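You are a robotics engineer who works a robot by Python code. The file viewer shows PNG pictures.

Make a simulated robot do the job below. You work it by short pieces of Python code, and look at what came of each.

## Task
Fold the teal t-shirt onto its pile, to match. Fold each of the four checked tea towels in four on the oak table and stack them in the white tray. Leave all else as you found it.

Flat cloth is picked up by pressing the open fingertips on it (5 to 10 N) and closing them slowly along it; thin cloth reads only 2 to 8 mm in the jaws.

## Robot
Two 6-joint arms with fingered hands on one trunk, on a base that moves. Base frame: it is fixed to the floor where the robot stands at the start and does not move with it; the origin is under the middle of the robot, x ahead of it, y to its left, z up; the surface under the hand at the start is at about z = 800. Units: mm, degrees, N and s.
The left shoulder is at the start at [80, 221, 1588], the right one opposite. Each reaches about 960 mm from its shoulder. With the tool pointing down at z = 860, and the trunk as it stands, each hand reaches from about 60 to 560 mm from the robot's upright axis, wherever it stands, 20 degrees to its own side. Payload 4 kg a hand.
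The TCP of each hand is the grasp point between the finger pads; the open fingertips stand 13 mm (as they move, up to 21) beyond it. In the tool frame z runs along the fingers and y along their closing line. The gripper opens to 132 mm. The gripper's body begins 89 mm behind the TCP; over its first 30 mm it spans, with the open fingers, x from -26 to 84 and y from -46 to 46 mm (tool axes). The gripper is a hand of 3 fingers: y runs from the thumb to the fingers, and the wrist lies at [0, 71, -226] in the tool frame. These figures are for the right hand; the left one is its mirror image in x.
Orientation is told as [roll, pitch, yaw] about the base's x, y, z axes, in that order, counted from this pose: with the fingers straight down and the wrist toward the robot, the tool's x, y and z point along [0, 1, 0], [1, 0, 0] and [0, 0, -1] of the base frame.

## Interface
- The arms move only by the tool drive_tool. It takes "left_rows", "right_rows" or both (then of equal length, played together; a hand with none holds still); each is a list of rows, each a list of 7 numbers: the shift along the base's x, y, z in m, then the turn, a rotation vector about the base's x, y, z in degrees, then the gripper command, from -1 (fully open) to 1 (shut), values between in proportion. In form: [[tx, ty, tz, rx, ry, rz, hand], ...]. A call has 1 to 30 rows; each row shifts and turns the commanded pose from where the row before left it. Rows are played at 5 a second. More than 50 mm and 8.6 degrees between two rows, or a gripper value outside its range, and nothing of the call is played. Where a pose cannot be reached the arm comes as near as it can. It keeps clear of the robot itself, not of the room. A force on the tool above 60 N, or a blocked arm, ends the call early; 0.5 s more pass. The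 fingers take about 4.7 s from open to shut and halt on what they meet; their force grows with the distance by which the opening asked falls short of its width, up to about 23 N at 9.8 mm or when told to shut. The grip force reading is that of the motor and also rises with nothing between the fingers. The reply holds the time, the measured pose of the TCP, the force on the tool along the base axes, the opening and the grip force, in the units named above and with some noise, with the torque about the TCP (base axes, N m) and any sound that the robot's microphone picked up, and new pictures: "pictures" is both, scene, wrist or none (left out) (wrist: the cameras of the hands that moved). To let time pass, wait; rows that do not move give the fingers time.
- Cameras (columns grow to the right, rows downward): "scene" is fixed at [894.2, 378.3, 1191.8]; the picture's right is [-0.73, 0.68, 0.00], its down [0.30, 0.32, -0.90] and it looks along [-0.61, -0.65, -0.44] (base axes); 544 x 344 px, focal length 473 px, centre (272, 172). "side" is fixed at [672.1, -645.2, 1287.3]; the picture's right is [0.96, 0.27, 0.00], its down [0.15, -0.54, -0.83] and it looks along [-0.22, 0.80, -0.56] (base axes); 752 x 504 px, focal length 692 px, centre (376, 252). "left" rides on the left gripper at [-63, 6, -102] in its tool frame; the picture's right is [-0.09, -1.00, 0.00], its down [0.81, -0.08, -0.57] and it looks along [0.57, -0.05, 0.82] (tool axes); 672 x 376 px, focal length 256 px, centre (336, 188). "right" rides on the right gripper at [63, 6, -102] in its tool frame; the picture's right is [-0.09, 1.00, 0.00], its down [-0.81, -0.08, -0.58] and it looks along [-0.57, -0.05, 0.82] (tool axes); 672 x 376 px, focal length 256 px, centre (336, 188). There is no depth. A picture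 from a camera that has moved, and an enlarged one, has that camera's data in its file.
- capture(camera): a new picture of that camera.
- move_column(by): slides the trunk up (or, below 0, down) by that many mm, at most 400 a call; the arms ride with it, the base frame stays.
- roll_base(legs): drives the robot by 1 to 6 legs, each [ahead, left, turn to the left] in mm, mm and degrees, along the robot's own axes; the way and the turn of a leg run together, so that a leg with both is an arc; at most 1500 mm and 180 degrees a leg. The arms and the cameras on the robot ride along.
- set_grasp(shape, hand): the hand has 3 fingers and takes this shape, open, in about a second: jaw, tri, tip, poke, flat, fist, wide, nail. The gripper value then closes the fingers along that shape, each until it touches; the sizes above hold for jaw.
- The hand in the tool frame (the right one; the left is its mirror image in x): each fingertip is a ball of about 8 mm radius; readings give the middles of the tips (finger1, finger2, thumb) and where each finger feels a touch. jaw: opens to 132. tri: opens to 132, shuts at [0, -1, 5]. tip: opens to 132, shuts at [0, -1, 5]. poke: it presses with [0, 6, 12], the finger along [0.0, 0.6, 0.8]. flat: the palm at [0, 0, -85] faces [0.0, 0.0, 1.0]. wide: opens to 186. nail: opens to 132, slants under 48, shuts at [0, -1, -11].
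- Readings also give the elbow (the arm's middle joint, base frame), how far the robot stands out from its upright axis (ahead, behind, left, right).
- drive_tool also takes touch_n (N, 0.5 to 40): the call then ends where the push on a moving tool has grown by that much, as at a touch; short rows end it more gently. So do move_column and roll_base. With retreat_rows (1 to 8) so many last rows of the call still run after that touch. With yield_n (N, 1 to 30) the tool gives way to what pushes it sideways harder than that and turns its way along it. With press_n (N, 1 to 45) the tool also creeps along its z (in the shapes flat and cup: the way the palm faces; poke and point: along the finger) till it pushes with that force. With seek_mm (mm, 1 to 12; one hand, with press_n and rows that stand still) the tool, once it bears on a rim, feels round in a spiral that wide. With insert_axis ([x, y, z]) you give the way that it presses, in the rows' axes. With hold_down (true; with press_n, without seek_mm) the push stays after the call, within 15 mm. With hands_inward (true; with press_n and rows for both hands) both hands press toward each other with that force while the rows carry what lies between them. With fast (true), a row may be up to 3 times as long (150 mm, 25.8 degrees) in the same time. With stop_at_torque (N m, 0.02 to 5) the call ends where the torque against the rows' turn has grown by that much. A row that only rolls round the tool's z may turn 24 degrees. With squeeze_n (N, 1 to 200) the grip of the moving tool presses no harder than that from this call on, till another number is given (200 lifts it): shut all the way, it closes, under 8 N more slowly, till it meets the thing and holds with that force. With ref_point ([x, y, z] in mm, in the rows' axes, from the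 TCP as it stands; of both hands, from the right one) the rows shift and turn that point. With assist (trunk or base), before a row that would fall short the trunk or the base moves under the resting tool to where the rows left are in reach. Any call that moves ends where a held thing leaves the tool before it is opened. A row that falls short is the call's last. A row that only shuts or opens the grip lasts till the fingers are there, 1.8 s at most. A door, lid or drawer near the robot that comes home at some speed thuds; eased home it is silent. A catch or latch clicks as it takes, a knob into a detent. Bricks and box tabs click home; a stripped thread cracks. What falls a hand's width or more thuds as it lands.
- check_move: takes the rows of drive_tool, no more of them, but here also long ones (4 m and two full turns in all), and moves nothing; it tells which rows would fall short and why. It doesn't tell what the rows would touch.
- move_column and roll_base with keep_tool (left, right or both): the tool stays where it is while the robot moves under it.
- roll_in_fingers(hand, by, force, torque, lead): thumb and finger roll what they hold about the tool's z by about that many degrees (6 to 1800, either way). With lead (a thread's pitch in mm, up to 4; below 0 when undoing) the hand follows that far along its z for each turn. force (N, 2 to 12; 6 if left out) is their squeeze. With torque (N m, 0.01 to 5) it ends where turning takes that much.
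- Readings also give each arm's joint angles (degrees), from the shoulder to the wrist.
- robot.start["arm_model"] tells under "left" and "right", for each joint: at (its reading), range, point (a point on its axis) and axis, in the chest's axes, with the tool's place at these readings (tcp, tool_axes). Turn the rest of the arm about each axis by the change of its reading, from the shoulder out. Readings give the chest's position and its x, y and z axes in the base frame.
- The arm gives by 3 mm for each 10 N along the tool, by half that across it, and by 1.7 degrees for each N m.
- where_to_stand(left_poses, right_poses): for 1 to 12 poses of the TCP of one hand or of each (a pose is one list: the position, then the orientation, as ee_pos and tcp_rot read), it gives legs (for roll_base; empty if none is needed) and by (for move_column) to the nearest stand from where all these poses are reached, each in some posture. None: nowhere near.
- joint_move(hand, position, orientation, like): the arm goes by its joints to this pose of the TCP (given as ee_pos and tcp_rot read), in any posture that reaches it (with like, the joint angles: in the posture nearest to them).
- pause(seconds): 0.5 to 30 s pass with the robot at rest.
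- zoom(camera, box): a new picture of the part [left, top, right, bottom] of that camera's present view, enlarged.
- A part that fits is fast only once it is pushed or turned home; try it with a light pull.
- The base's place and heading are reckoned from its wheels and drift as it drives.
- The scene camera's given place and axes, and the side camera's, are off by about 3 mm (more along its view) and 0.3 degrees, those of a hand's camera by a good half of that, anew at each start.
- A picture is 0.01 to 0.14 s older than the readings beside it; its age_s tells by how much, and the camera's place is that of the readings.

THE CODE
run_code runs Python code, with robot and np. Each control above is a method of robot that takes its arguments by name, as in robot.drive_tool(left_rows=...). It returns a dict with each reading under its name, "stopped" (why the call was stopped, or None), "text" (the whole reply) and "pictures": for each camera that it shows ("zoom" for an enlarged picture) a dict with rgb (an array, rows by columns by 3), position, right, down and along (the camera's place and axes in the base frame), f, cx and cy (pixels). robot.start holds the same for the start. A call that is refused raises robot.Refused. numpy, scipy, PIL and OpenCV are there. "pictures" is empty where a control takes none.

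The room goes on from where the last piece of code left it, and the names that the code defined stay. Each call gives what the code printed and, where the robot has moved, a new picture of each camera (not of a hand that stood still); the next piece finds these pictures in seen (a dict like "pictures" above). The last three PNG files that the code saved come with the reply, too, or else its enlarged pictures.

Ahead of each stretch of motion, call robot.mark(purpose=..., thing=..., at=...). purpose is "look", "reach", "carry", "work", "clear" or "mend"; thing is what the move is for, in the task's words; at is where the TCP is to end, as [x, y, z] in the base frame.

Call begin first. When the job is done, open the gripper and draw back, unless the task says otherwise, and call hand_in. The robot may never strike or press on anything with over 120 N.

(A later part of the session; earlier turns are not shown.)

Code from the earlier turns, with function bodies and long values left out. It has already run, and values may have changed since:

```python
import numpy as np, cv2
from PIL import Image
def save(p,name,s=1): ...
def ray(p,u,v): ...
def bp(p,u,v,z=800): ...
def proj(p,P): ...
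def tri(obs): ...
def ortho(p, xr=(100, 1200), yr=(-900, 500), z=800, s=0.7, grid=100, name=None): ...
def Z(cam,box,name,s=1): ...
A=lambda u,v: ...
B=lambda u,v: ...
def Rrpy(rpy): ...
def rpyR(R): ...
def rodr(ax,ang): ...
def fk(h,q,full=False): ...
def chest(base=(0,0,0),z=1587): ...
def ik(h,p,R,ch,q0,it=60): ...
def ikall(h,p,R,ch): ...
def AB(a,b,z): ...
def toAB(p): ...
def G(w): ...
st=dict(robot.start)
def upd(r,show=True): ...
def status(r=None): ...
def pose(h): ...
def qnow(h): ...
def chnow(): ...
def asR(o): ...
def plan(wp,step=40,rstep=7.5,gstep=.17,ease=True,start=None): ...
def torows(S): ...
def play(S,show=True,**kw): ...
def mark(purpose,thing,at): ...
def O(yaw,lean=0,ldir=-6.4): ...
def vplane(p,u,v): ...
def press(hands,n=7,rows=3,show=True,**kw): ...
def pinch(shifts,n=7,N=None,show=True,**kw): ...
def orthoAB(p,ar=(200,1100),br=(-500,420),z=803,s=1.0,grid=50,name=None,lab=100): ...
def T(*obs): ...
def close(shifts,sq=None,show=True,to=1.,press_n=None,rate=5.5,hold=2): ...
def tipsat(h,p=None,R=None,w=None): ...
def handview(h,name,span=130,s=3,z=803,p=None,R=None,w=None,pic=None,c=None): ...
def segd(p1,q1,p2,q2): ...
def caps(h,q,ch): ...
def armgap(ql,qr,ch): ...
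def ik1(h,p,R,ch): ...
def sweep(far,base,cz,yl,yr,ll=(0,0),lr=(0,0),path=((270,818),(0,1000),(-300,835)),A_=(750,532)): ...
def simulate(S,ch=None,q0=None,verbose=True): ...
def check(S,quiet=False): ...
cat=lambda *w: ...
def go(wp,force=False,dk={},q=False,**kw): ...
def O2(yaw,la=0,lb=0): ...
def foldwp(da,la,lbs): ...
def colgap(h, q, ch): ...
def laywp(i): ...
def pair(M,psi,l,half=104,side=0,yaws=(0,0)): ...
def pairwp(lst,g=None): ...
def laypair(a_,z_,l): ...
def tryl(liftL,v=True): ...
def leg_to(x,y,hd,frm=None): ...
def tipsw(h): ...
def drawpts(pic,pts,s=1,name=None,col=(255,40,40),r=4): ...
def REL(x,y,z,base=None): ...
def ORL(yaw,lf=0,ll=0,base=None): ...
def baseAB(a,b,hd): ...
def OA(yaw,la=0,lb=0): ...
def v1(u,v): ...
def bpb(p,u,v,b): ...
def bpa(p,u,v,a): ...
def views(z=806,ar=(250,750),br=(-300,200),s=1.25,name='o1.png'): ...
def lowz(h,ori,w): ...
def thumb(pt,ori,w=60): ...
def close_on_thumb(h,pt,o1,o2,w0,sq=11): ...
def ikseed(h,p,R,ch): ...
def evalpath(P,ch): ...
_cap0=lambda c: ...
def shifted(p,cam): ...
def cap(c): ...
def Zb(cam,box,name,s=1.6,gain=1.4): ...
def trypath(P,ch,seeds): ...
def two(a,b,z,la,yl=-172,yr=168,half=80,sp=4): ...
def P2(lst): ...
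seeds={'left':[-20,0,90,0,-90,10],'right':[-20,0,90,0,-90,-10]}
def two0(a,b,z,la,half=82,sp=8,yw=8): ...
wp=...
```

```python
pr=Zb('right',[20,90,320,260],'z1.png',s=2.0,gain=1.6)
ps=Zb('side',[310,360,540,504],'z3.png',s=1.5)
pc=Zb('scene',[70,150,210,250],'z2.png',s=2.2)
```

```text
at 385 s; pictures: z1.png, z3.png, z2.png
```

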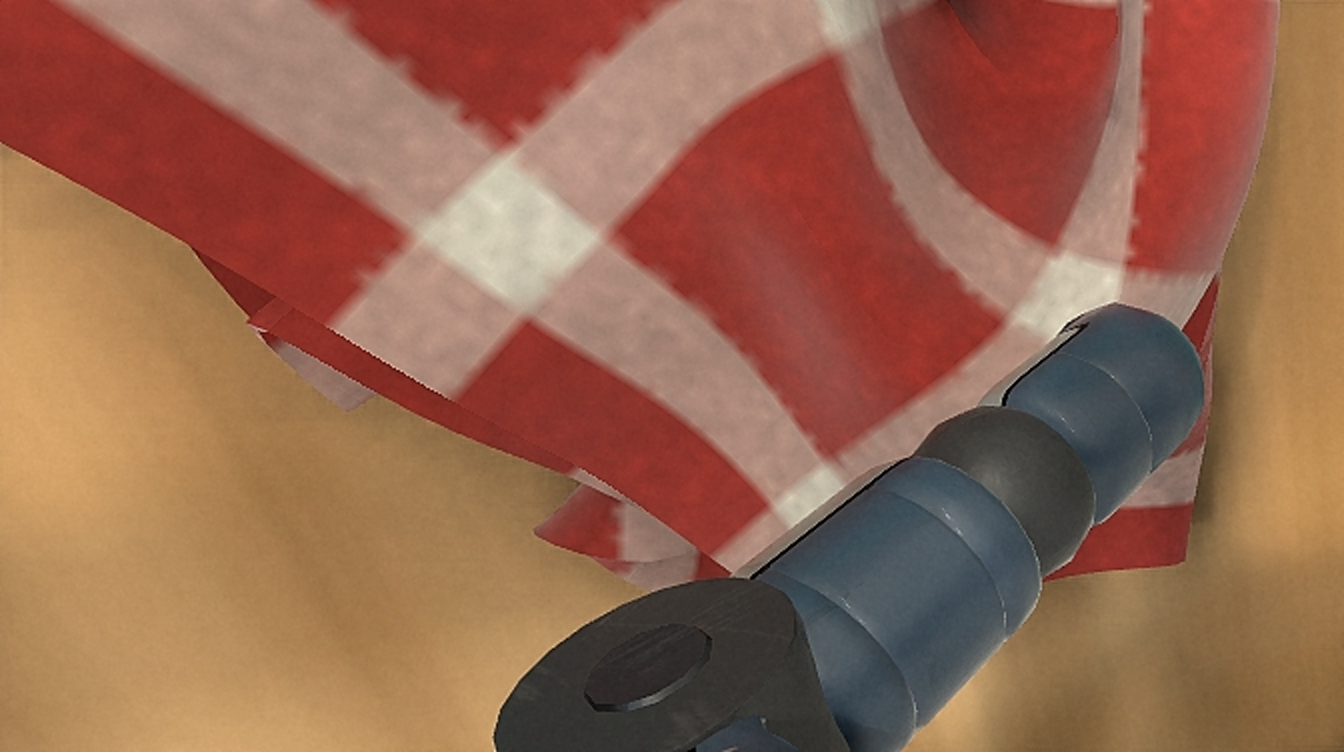

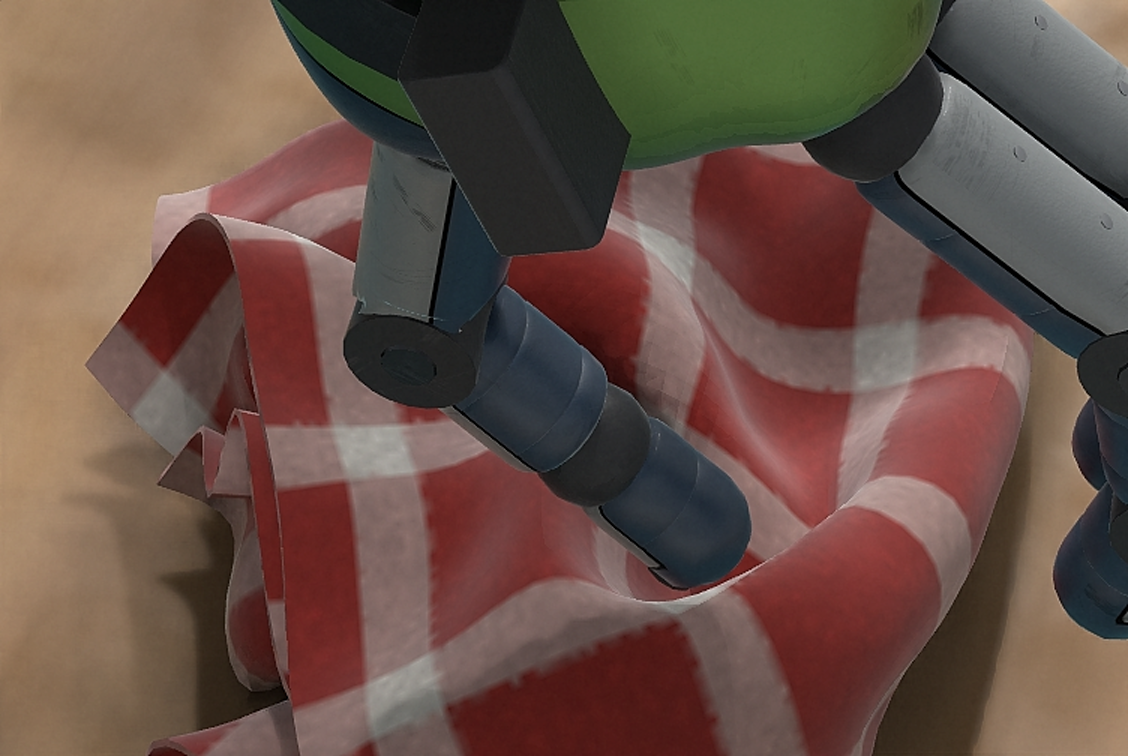

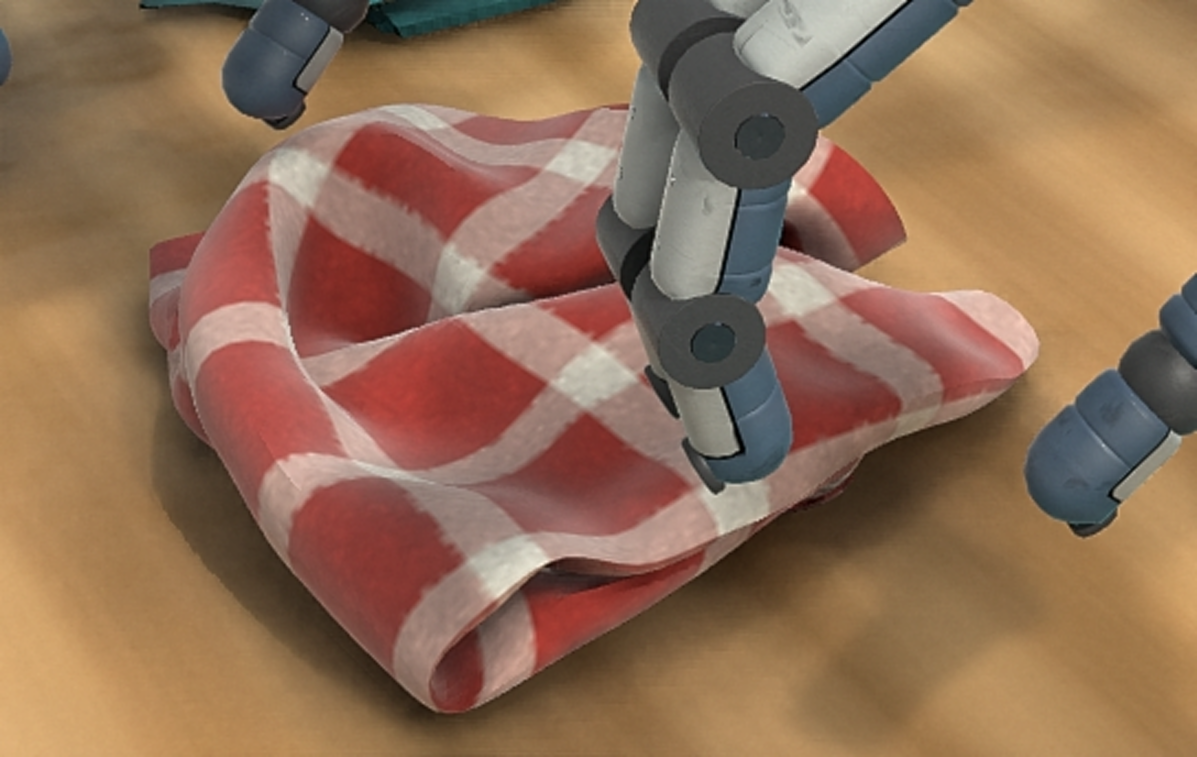

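```python
mark('reach','red checked tea towel',AB(620,-305,840))
upd(robot.move_column(by=80))
wp={'left':[(AB(670,-70,930),OA(-8,14,-8),G(48)),(AB(672,-125,875),OA(-6,0,-8),G(48))],
    'right':[(AB(650,-290,945),OA(60,12,10),G(60)),(AB(612,-318,905),OA(110,2,12),G(70))]}
r=go(wp,step=36,rstep=8)
pr=Zb('right',[100,0,560,300],'z1.png',s=1.8,gain=1.6)
pl=Zb('left',[100,0,672,300],'z3.png',s=1.6,gain=1.5)
pc=Zb('scene',[60,140,220,260],'z2.png',s=2.2)
```

```text
t 386.7 stopped None base [207.4, -227.1, -6.6] chest [210.2, -228.2, 1587.2]
  left [640.4, -70.3, 984.7] [-3.1, -28.8, -15.5] F [-0.6, -0.1, 0.3] w 47.2 gf 0.2 q [   1.  -15.  111.    0. -108.  -11.]
  right [662.5, -325.6, 973.8] [4.6, -24.2, -3.3] F [-0.4, 0.4, -0.3] w 48.8 gf 0.0 q [ -24.    1.   95.    9. -109.   20.]
left n 15 maxerr 0.1@1 qmin [ -15.  -14.   59.    0. -114.  -11.] qmax [   1.   14.  111.   13. -108.    7.] dq 5 elbow z 1210
right n 15 maxerr 0.0@0 qmin [ -26.  -12.   94.  -30. -113.  -79.] qmax [-23.   1.  96.   9. -82.  20.] dq 8 elbow z 1211
  arm gap 80@8
t 390.3 stopped None base [207.4, -227.1, -6.6] chest [211.0, -228.9, 1587.2]
  left [654.0, -199.7, 875.7] [-8.4, -1.1, -12.3] F [0.2, 0.3, 0.9] w 47.2 gf 0.1 q [ -15.   13.   61.   13. -112.    7.]
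  right [573.1, -384.4, 905.8] [-6.0, -10.4, 104.2] F [0.5, 0.5, 0.0] w 68.2 gf 0.1 q [-25. -12.  96. -30. -83. -79.]
    left joints allow a turn about the tool's z of [180.0, -160.0]
    right joints allow a turn about the tool's z of [70.0, -70.0]
at 390 s; pictures: scene, right, left, side, z1.png, z3.png, z2.png
```

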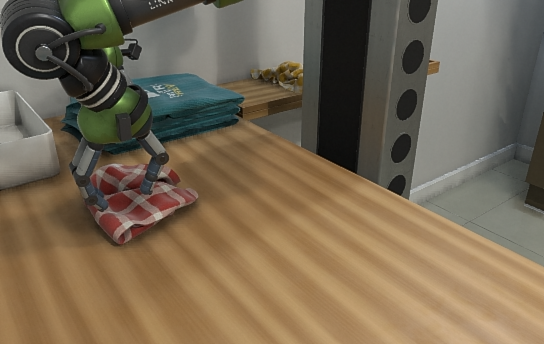

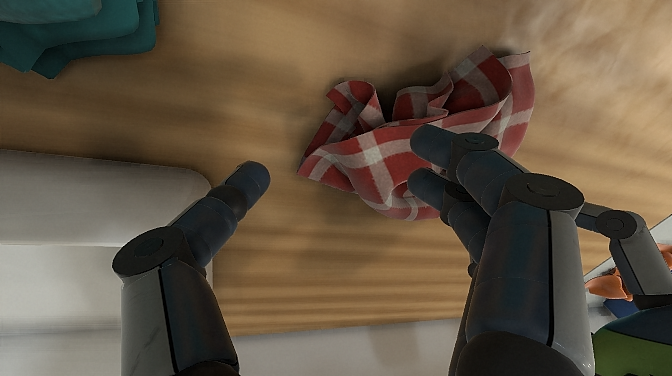

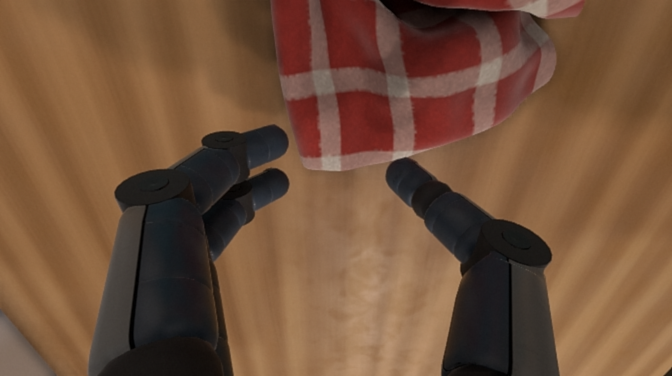

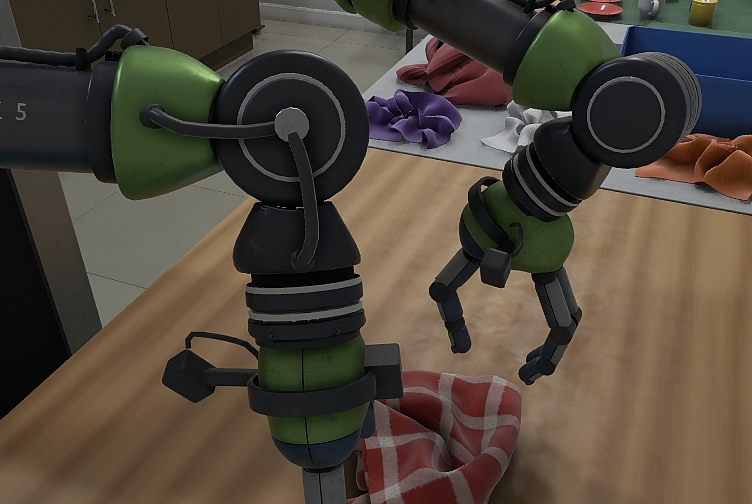

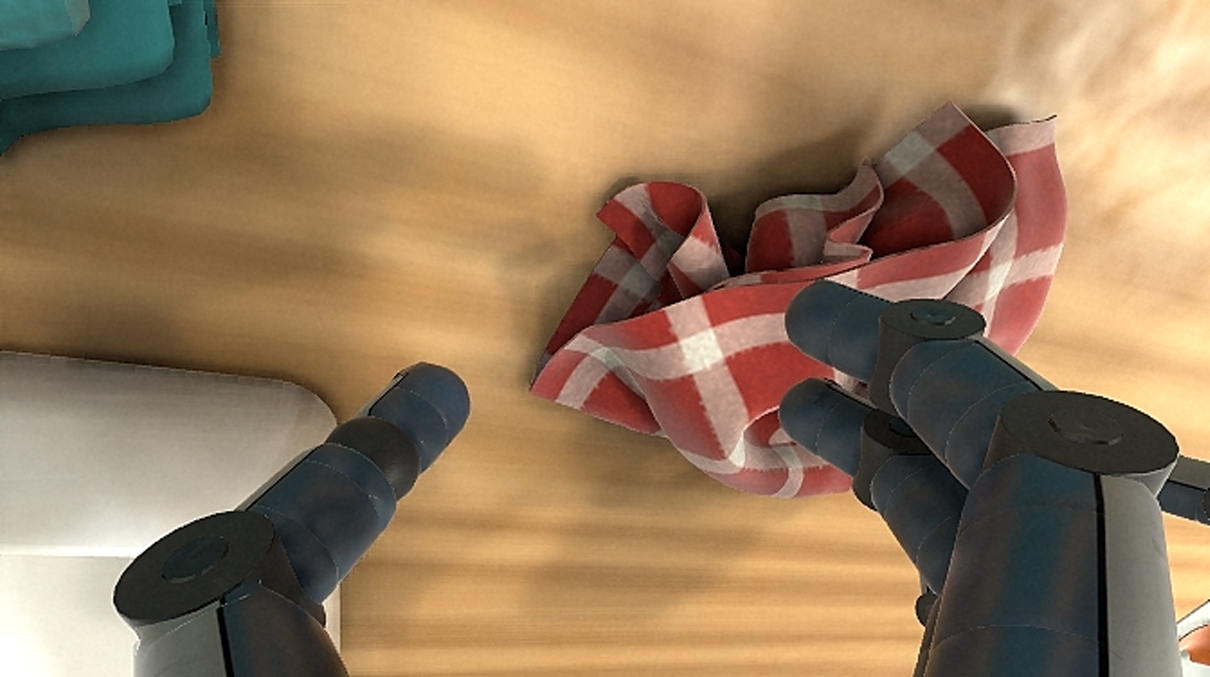

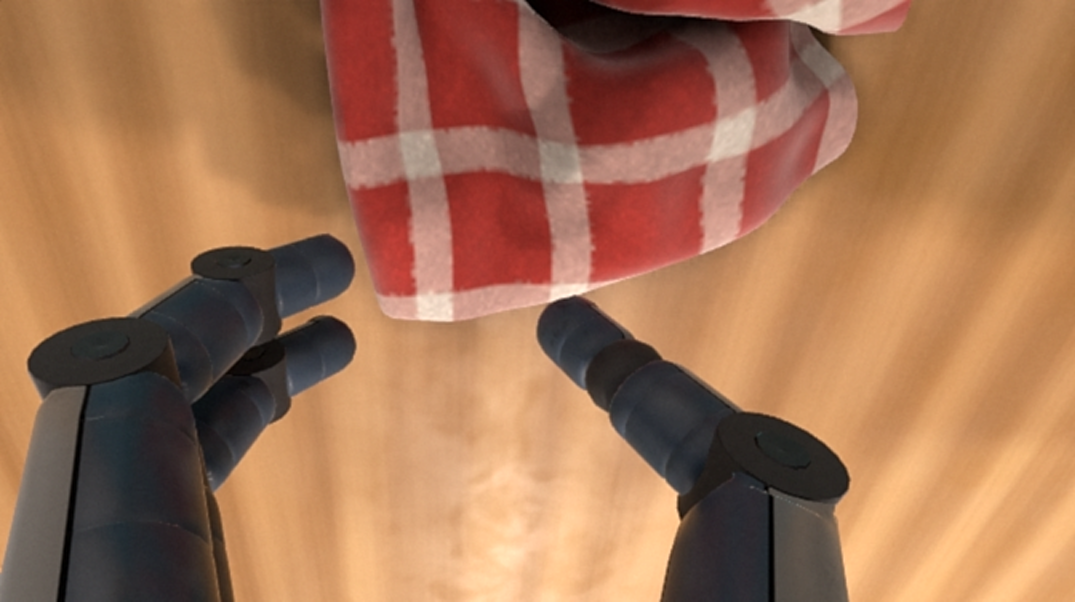

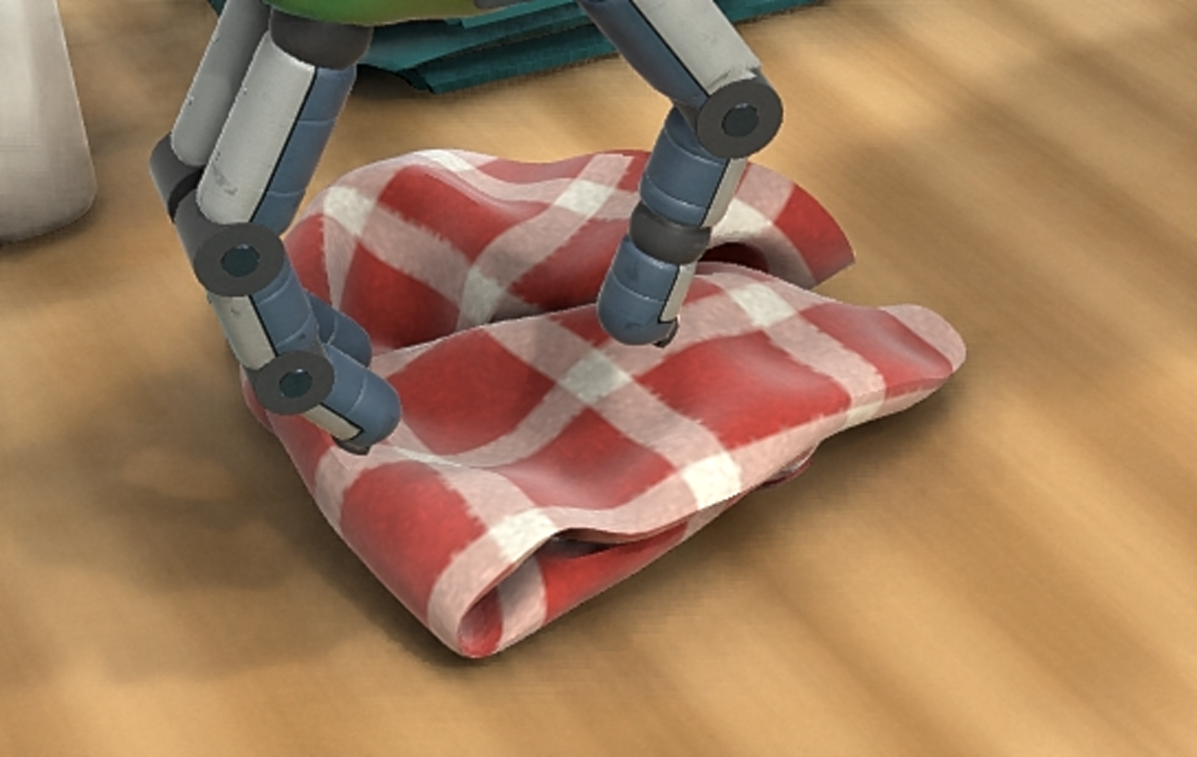

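```python
pr2=Zb('right',[300,30,560,220],'z1.png',s=2.0,gain=1.7)
ps=Zb('side',[310,360,540,504],'z3.png',s=1.5)
print('A',T((pr,950,102),(pc,855,260)),T((pr,950,102),(pl,900,30)))
print('white A',T((pr,908,152),(pl,822,15)))
print('arch',T((pr,1015,190),(pc,795,185)))
for z in (804,815,825): print(z,[toAB(bp(pr,*p,z)).round() for p in [(598,215),(645,185),(700,195),(620,240),(533,392),(870,165),(1055,118)]])
handview('right','h1.png',span=130,s=3.2,z=812,c=(600,-240))
```

```text
A (array([ 544.9, -205.5,  817.8]), [(9.2, -8.8), (-10.9, 3.9)]) (array([ 543. , -196.3,  813.1]), [(25.4, -11.0), (-20.3, -14.9)])
white A (array([ 561.6, -200.1,  807.8]), [(16.1, -7.7), (-13.7, -10.7)])
arch (array([ 561.9, -195.9,  850. ]), [(3.5, -2.8), (-3.8, 1.2)])
804 [array([ 609., -306.,  804.]), array([ 596., -293.,  804.]), array([ 595., -272.,  804.]), array([ 616., -296.,  804.]), array([ 686., -315.,  804.]), array([ 573., -214.,  804.]), array([ 543., -151.,  804.])]
815 [array([ 606., -309.,  815.]), array([ 593., -296.,  815.]), array([ 593., -277.,  815.]), array([ 612., -299.,  815.]), array([ 678., -317.,  815.]), array([ 571., -222.,  815.]), array([ 543., -162.,  815.])]
825 [array([ 603., -311.,  825.]), array([ 591., -299.,  825.]), array([ 590., -281.,  825.]), array([ 609., -302.,  825.]), array([ 671., -319.,  825.]), array([ 570., -229.,  825.]), array([ 543., -173.,  825.])]
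at 390 s; pictures: z1.png, z3.png, h1.png
```

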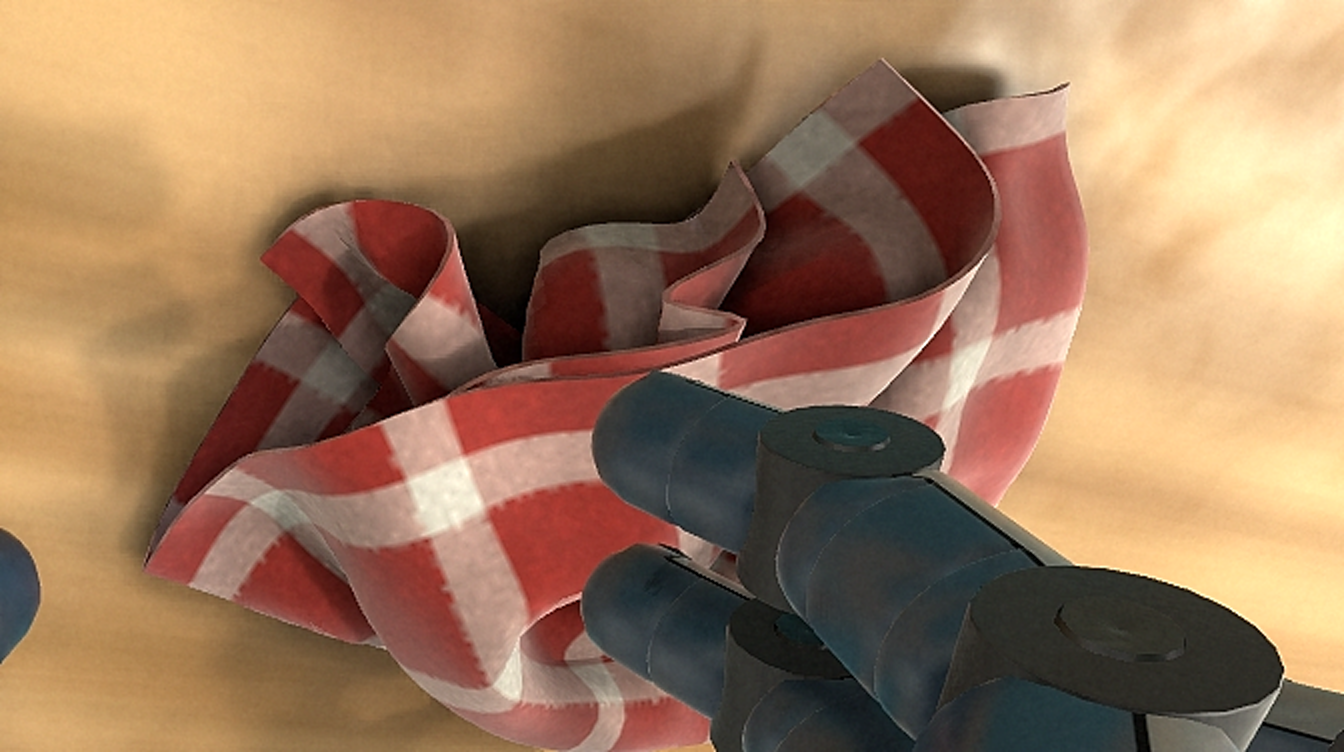

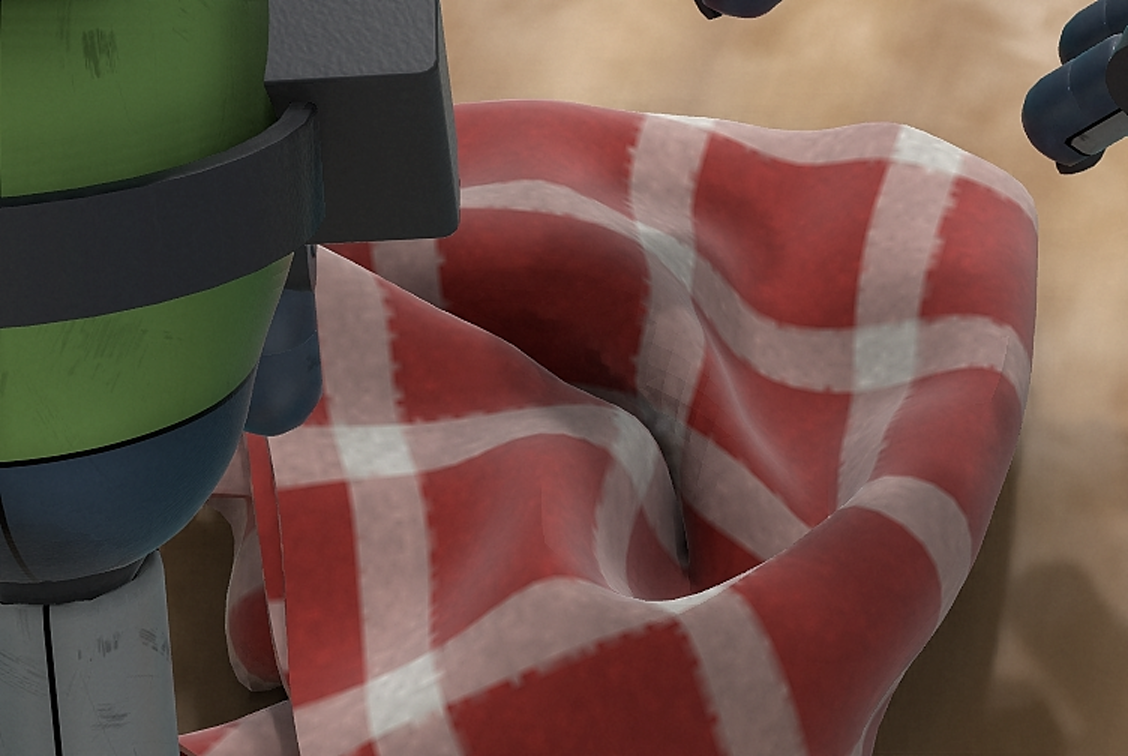

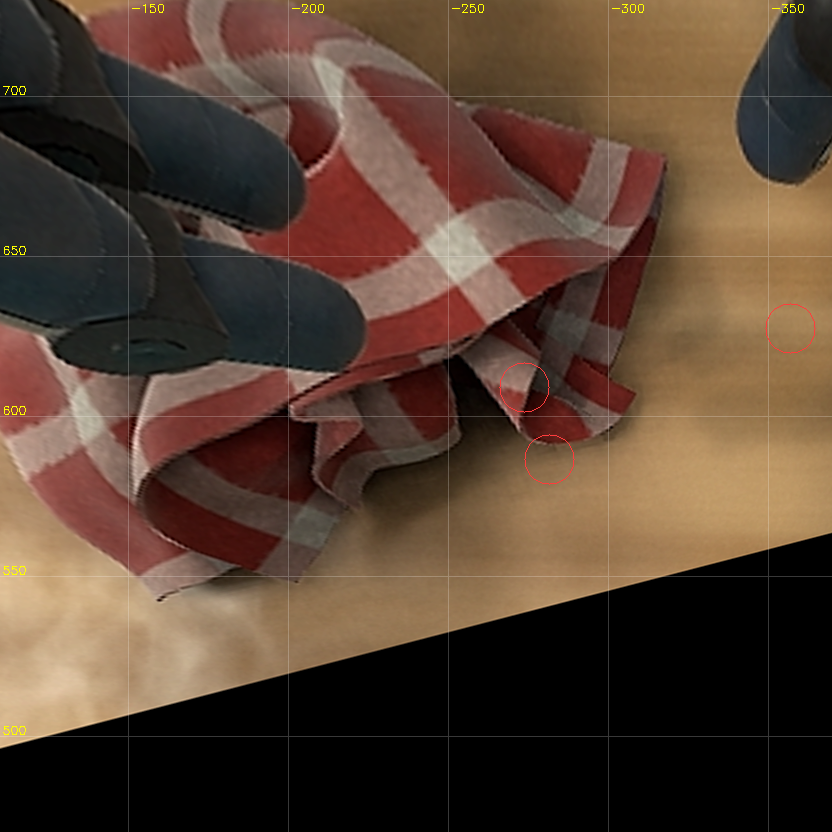

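```python
mark('mend','red checked tea towel',AB(560,-199,828))
oA=OA(88,33,0)
wp={'left':[(AB(600,-150,905),OA(40,20,-6),G(30)),(AB(525,-195,880),OA(80,31,-2),G(24)),(AB(528,-199,858),oA,G(22))],
    'right':[(AB(590,-370,945),OA(60,18,14),G(55)),(AB(555,-405,960),OA(25,28,14),G(50)),(AB(545,-410,960),OA(15,30,14),G(50))]}
r=go(wp,step=36,rstep=8)
pl=Zb('left',[160,0,520,260],'z3.png',s=1.8,gain=1.6)
pc=Zb('scene',[110,150,230,240],'z2.png',s=2.0)
ps=Zb('side',[280,360,510,504],'z1.png',s=1.5)
```

```text
left n 14 maxerr 0.1@10 qmin [ -57.  -27.   60.    4. -111.    7.] qmax [-14.  14. 100.  37. -16. 129.] dq 19 elbow z 1210
right n 14 maxerr 0.2@14 qmin [-25. -30.  96. -30. -97. -79.] qmax [  7. -12. 117.   2. -82. -25.] dq 6 elbow z 1213
  arm gap 89@0
t 393.6 stopped None base [207.4, -227.0, -6.6] chest [208.8, -228.5, 1587.2]
  left [502.3, -256.0, 858.4] [-32.9, -1.0, 82.0] F [0.2, -0.9, 1.5] w 21.2 gf 0.1 q [-57. -24.  89.   4. -15. 130.]
  right [494.9, -468.2, 960.0] [6.3, -32.8, 6.7] F [0.0, 0.9, 0.5] w 50.6 gf 0.1 q [  8. -31. 117.   2. -95. -24.]
    left joints allow a turn about the tool's z of [330.0, 0.0]
    right joints allow a turn about the tool's z of [30.0, -140.0]
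at 394 s; pictures: scene, right, left, side, z3.png, z2.png, z1.png
```

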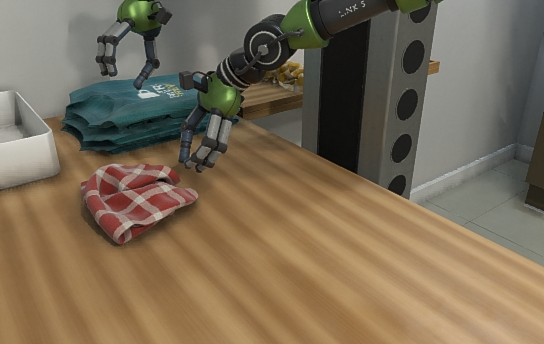

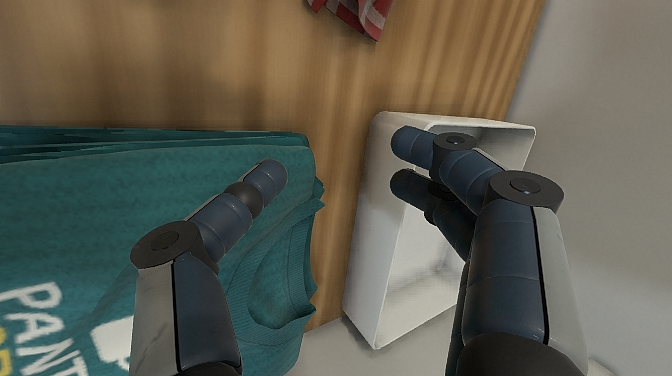

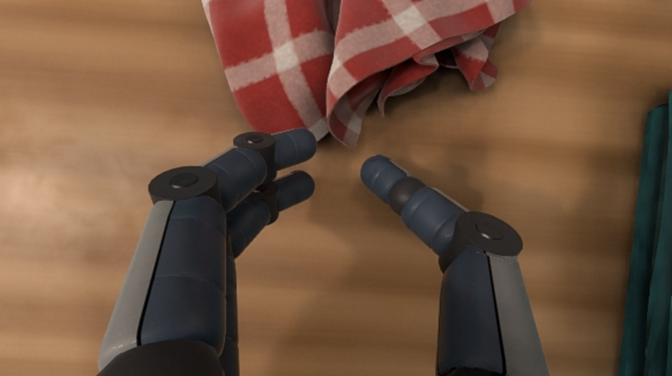

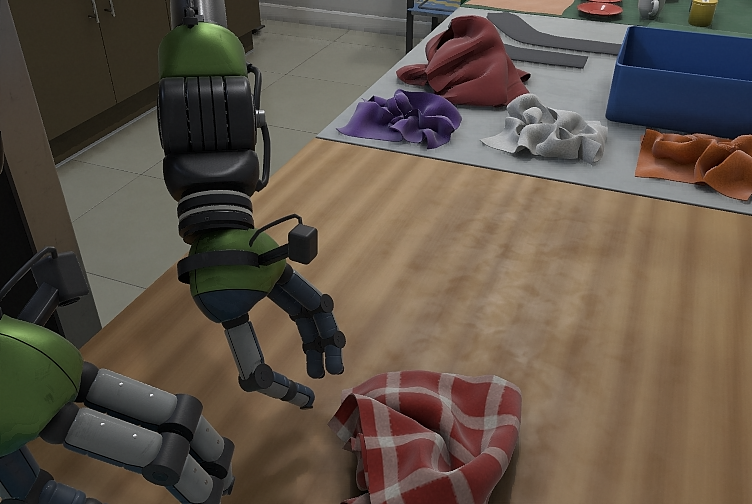

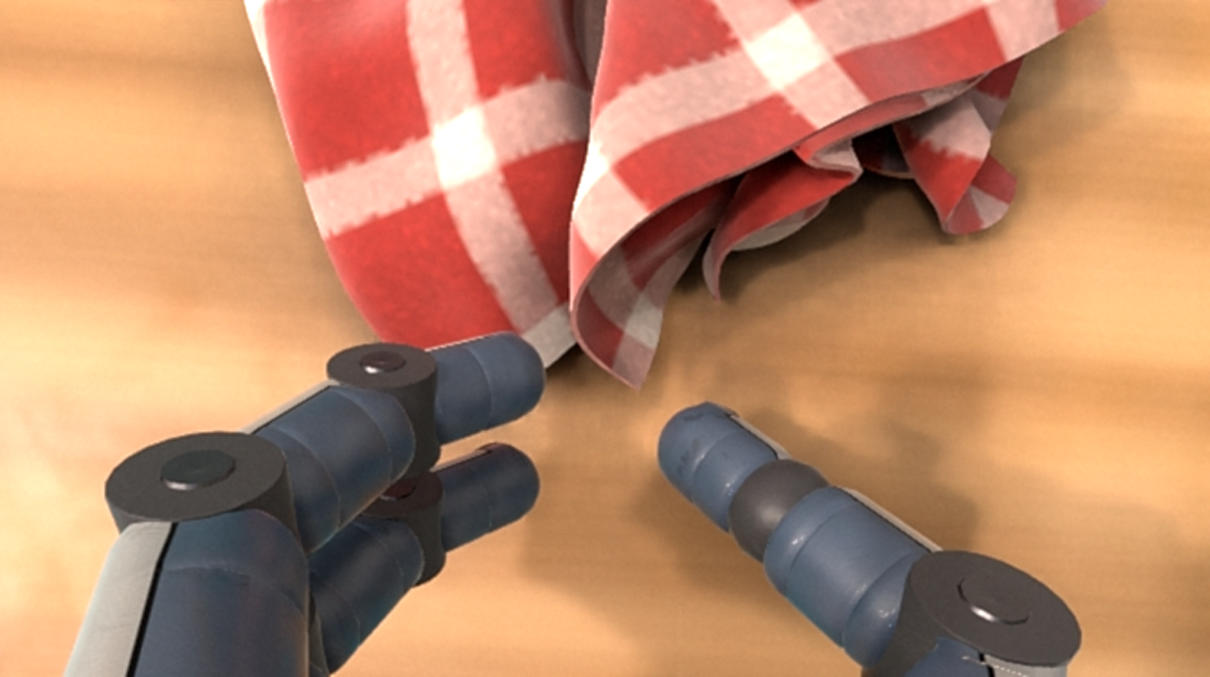

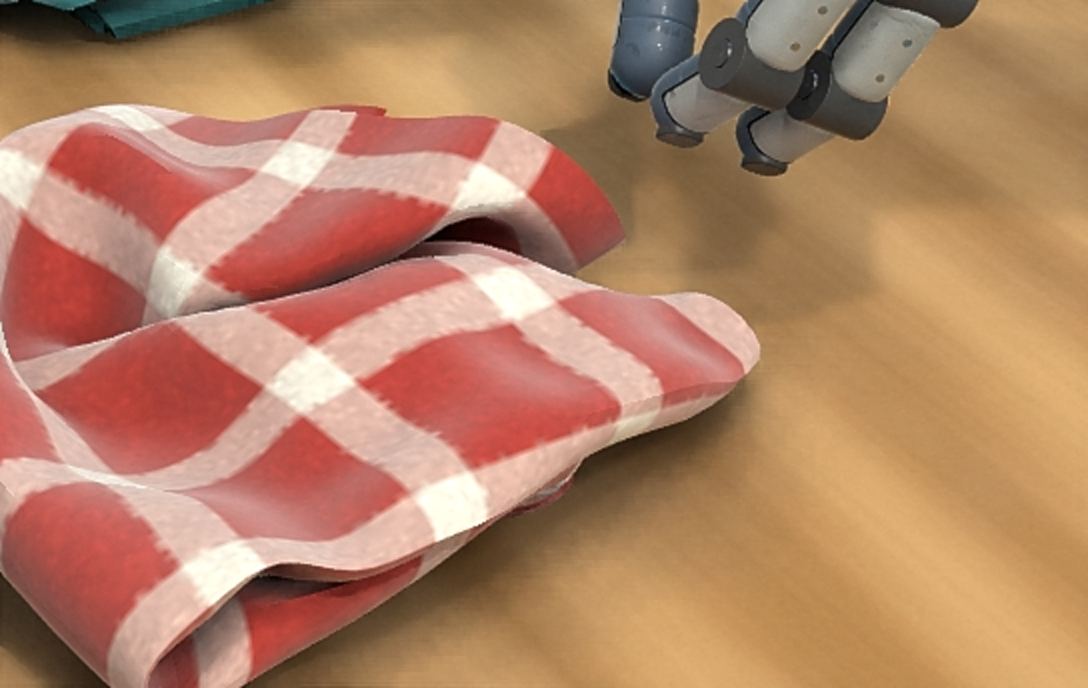

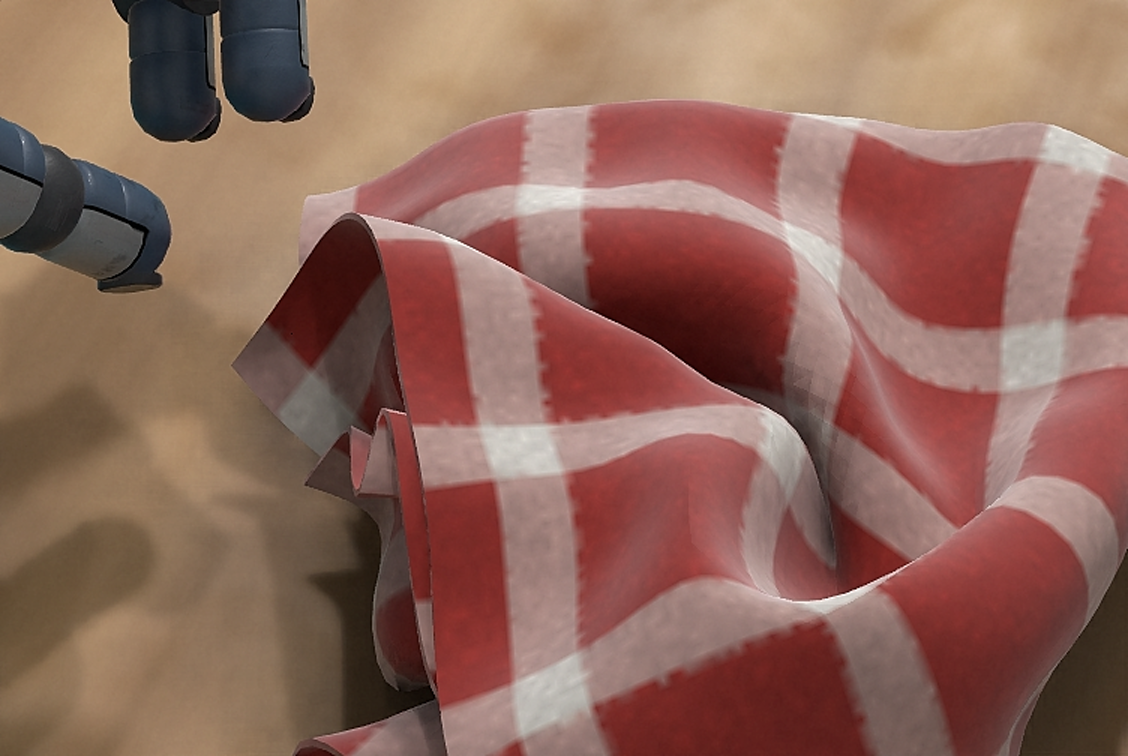

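```python
import time, inspect
status()
```

```text
t 393.6 stopped None base [207.4, -227.0, -6.6] chest [208.8, -228.5, 1587.2]
  left [502.3, -256.0, 858.4] [-32.9, -1.0, 82.0] F [0.2, -0.9, 1.5] w 21.2 gf 0.1 q [-57. -24.  89.   4. -15. 130.]
  right [494.9, -468.2, 960.0] [6.3, -32.8, 6.7] F [0.0, 0.9, 0.5] w 50.6 gf 0.1 q [  8. -31. 117.   2. -95. -24.]
at 394 s; pictures: none, as the robot has not moved
```

```python
pl=cap('left'); Image.fromarray(pl['rgb']).resize((1344,752),Image.LANCZOS).save('a1.png')
s0=cap('side'); Image.fromarray(s0['rgb']).resize((1128,756),Image.LANCZOS).save('a2.png')
c0=cap('scene'); Image.fromarray(c0['rgb']).resize((1088,688),Image.LANCZOS).save('a3.png')
```

```text
at 394 s; pictures: a1.png, a2.png, a3.png
```

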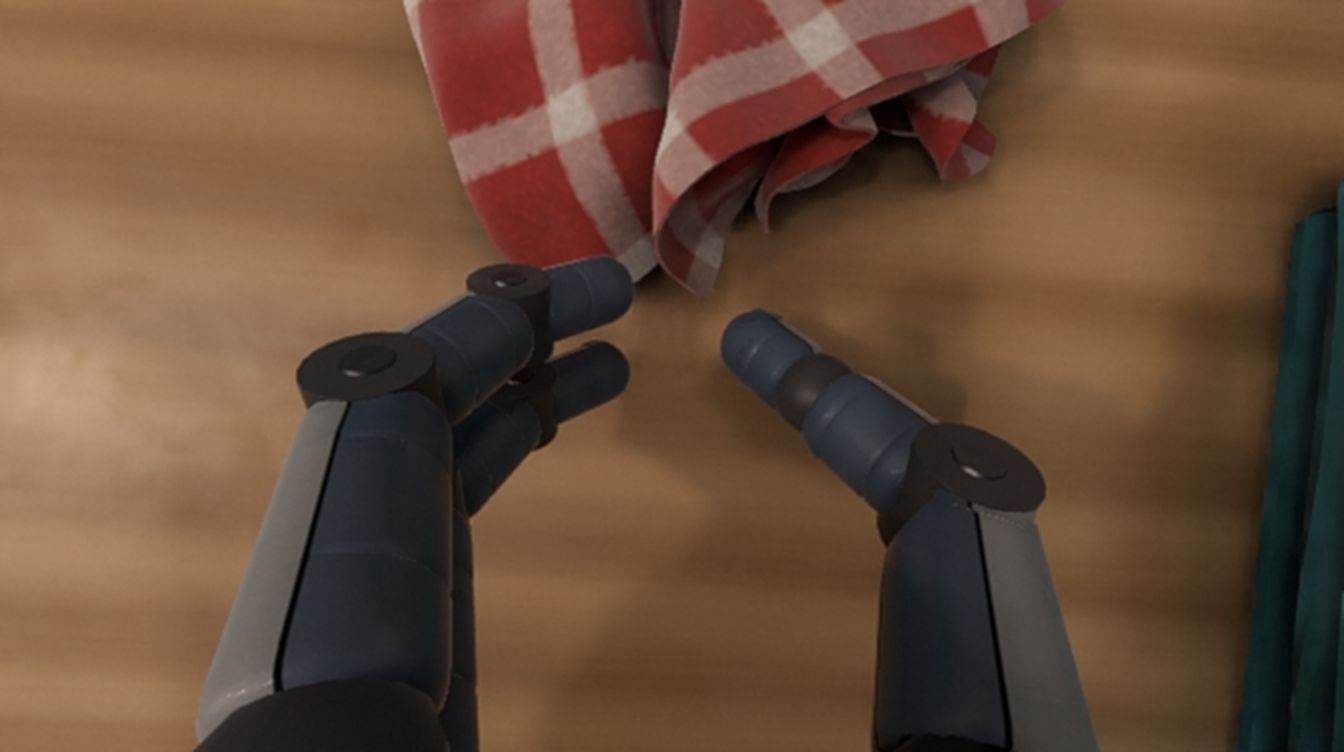

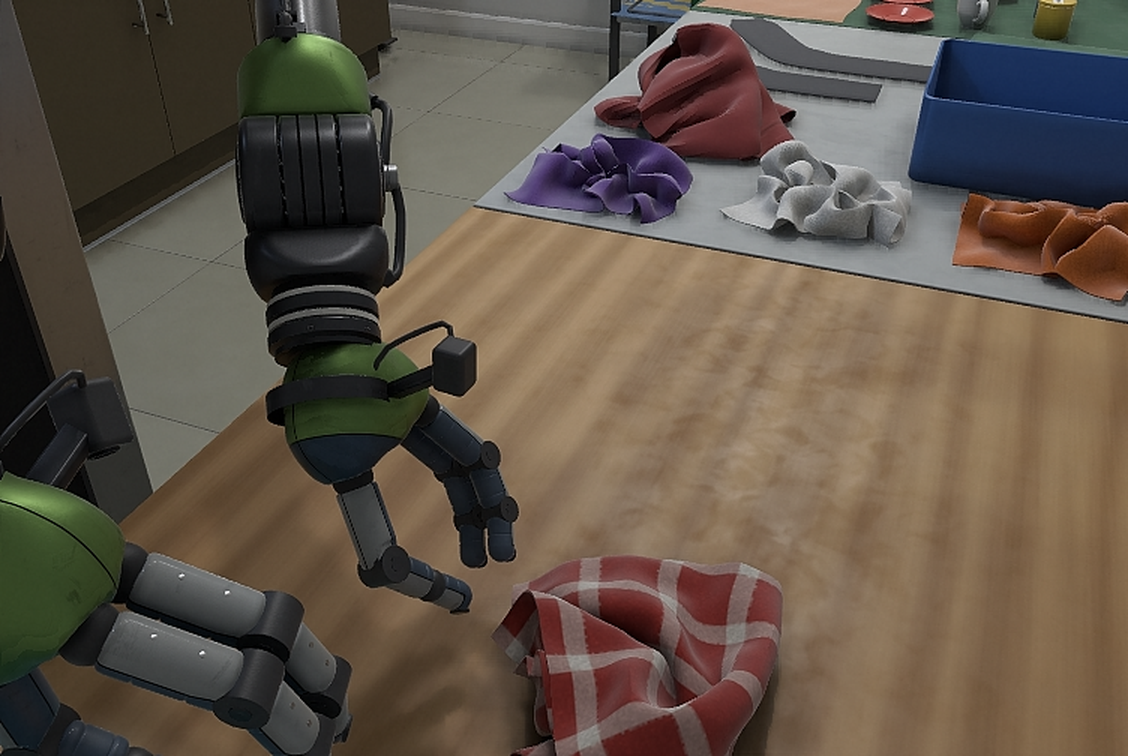

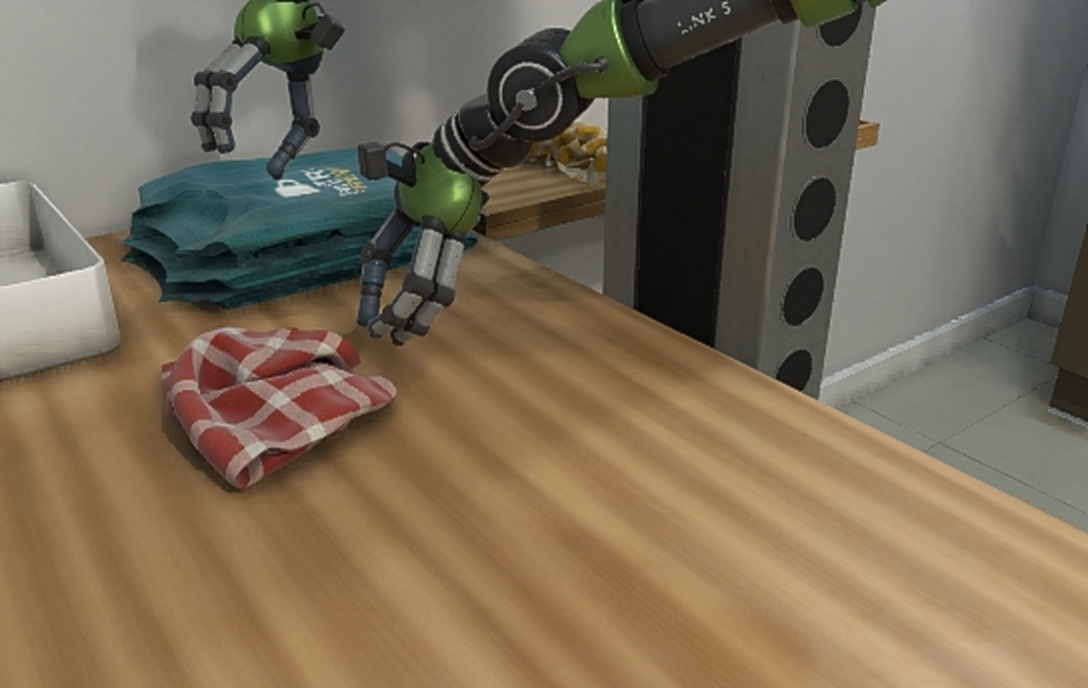

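```python
pl=Zb('left',[270,0,540,190],'a1.png',s=1.6,gain=1.5)
ps=Zb('side',[300,350,450,504],'a2.png',s=1.6,gain=1.6)
pc=Zb('scene',[120,140,220,210],'a3.png',s=1.6,gain=1.6)
print(pl['rgb'].shape,ps['rgb'].shape,pc['rgb'].shape)
```

```text
(602, 1075, 3) (806, 1203, 3) (550, 870, 3)
at 394 s; pictures: a1.png, a2.png, a3.png
```

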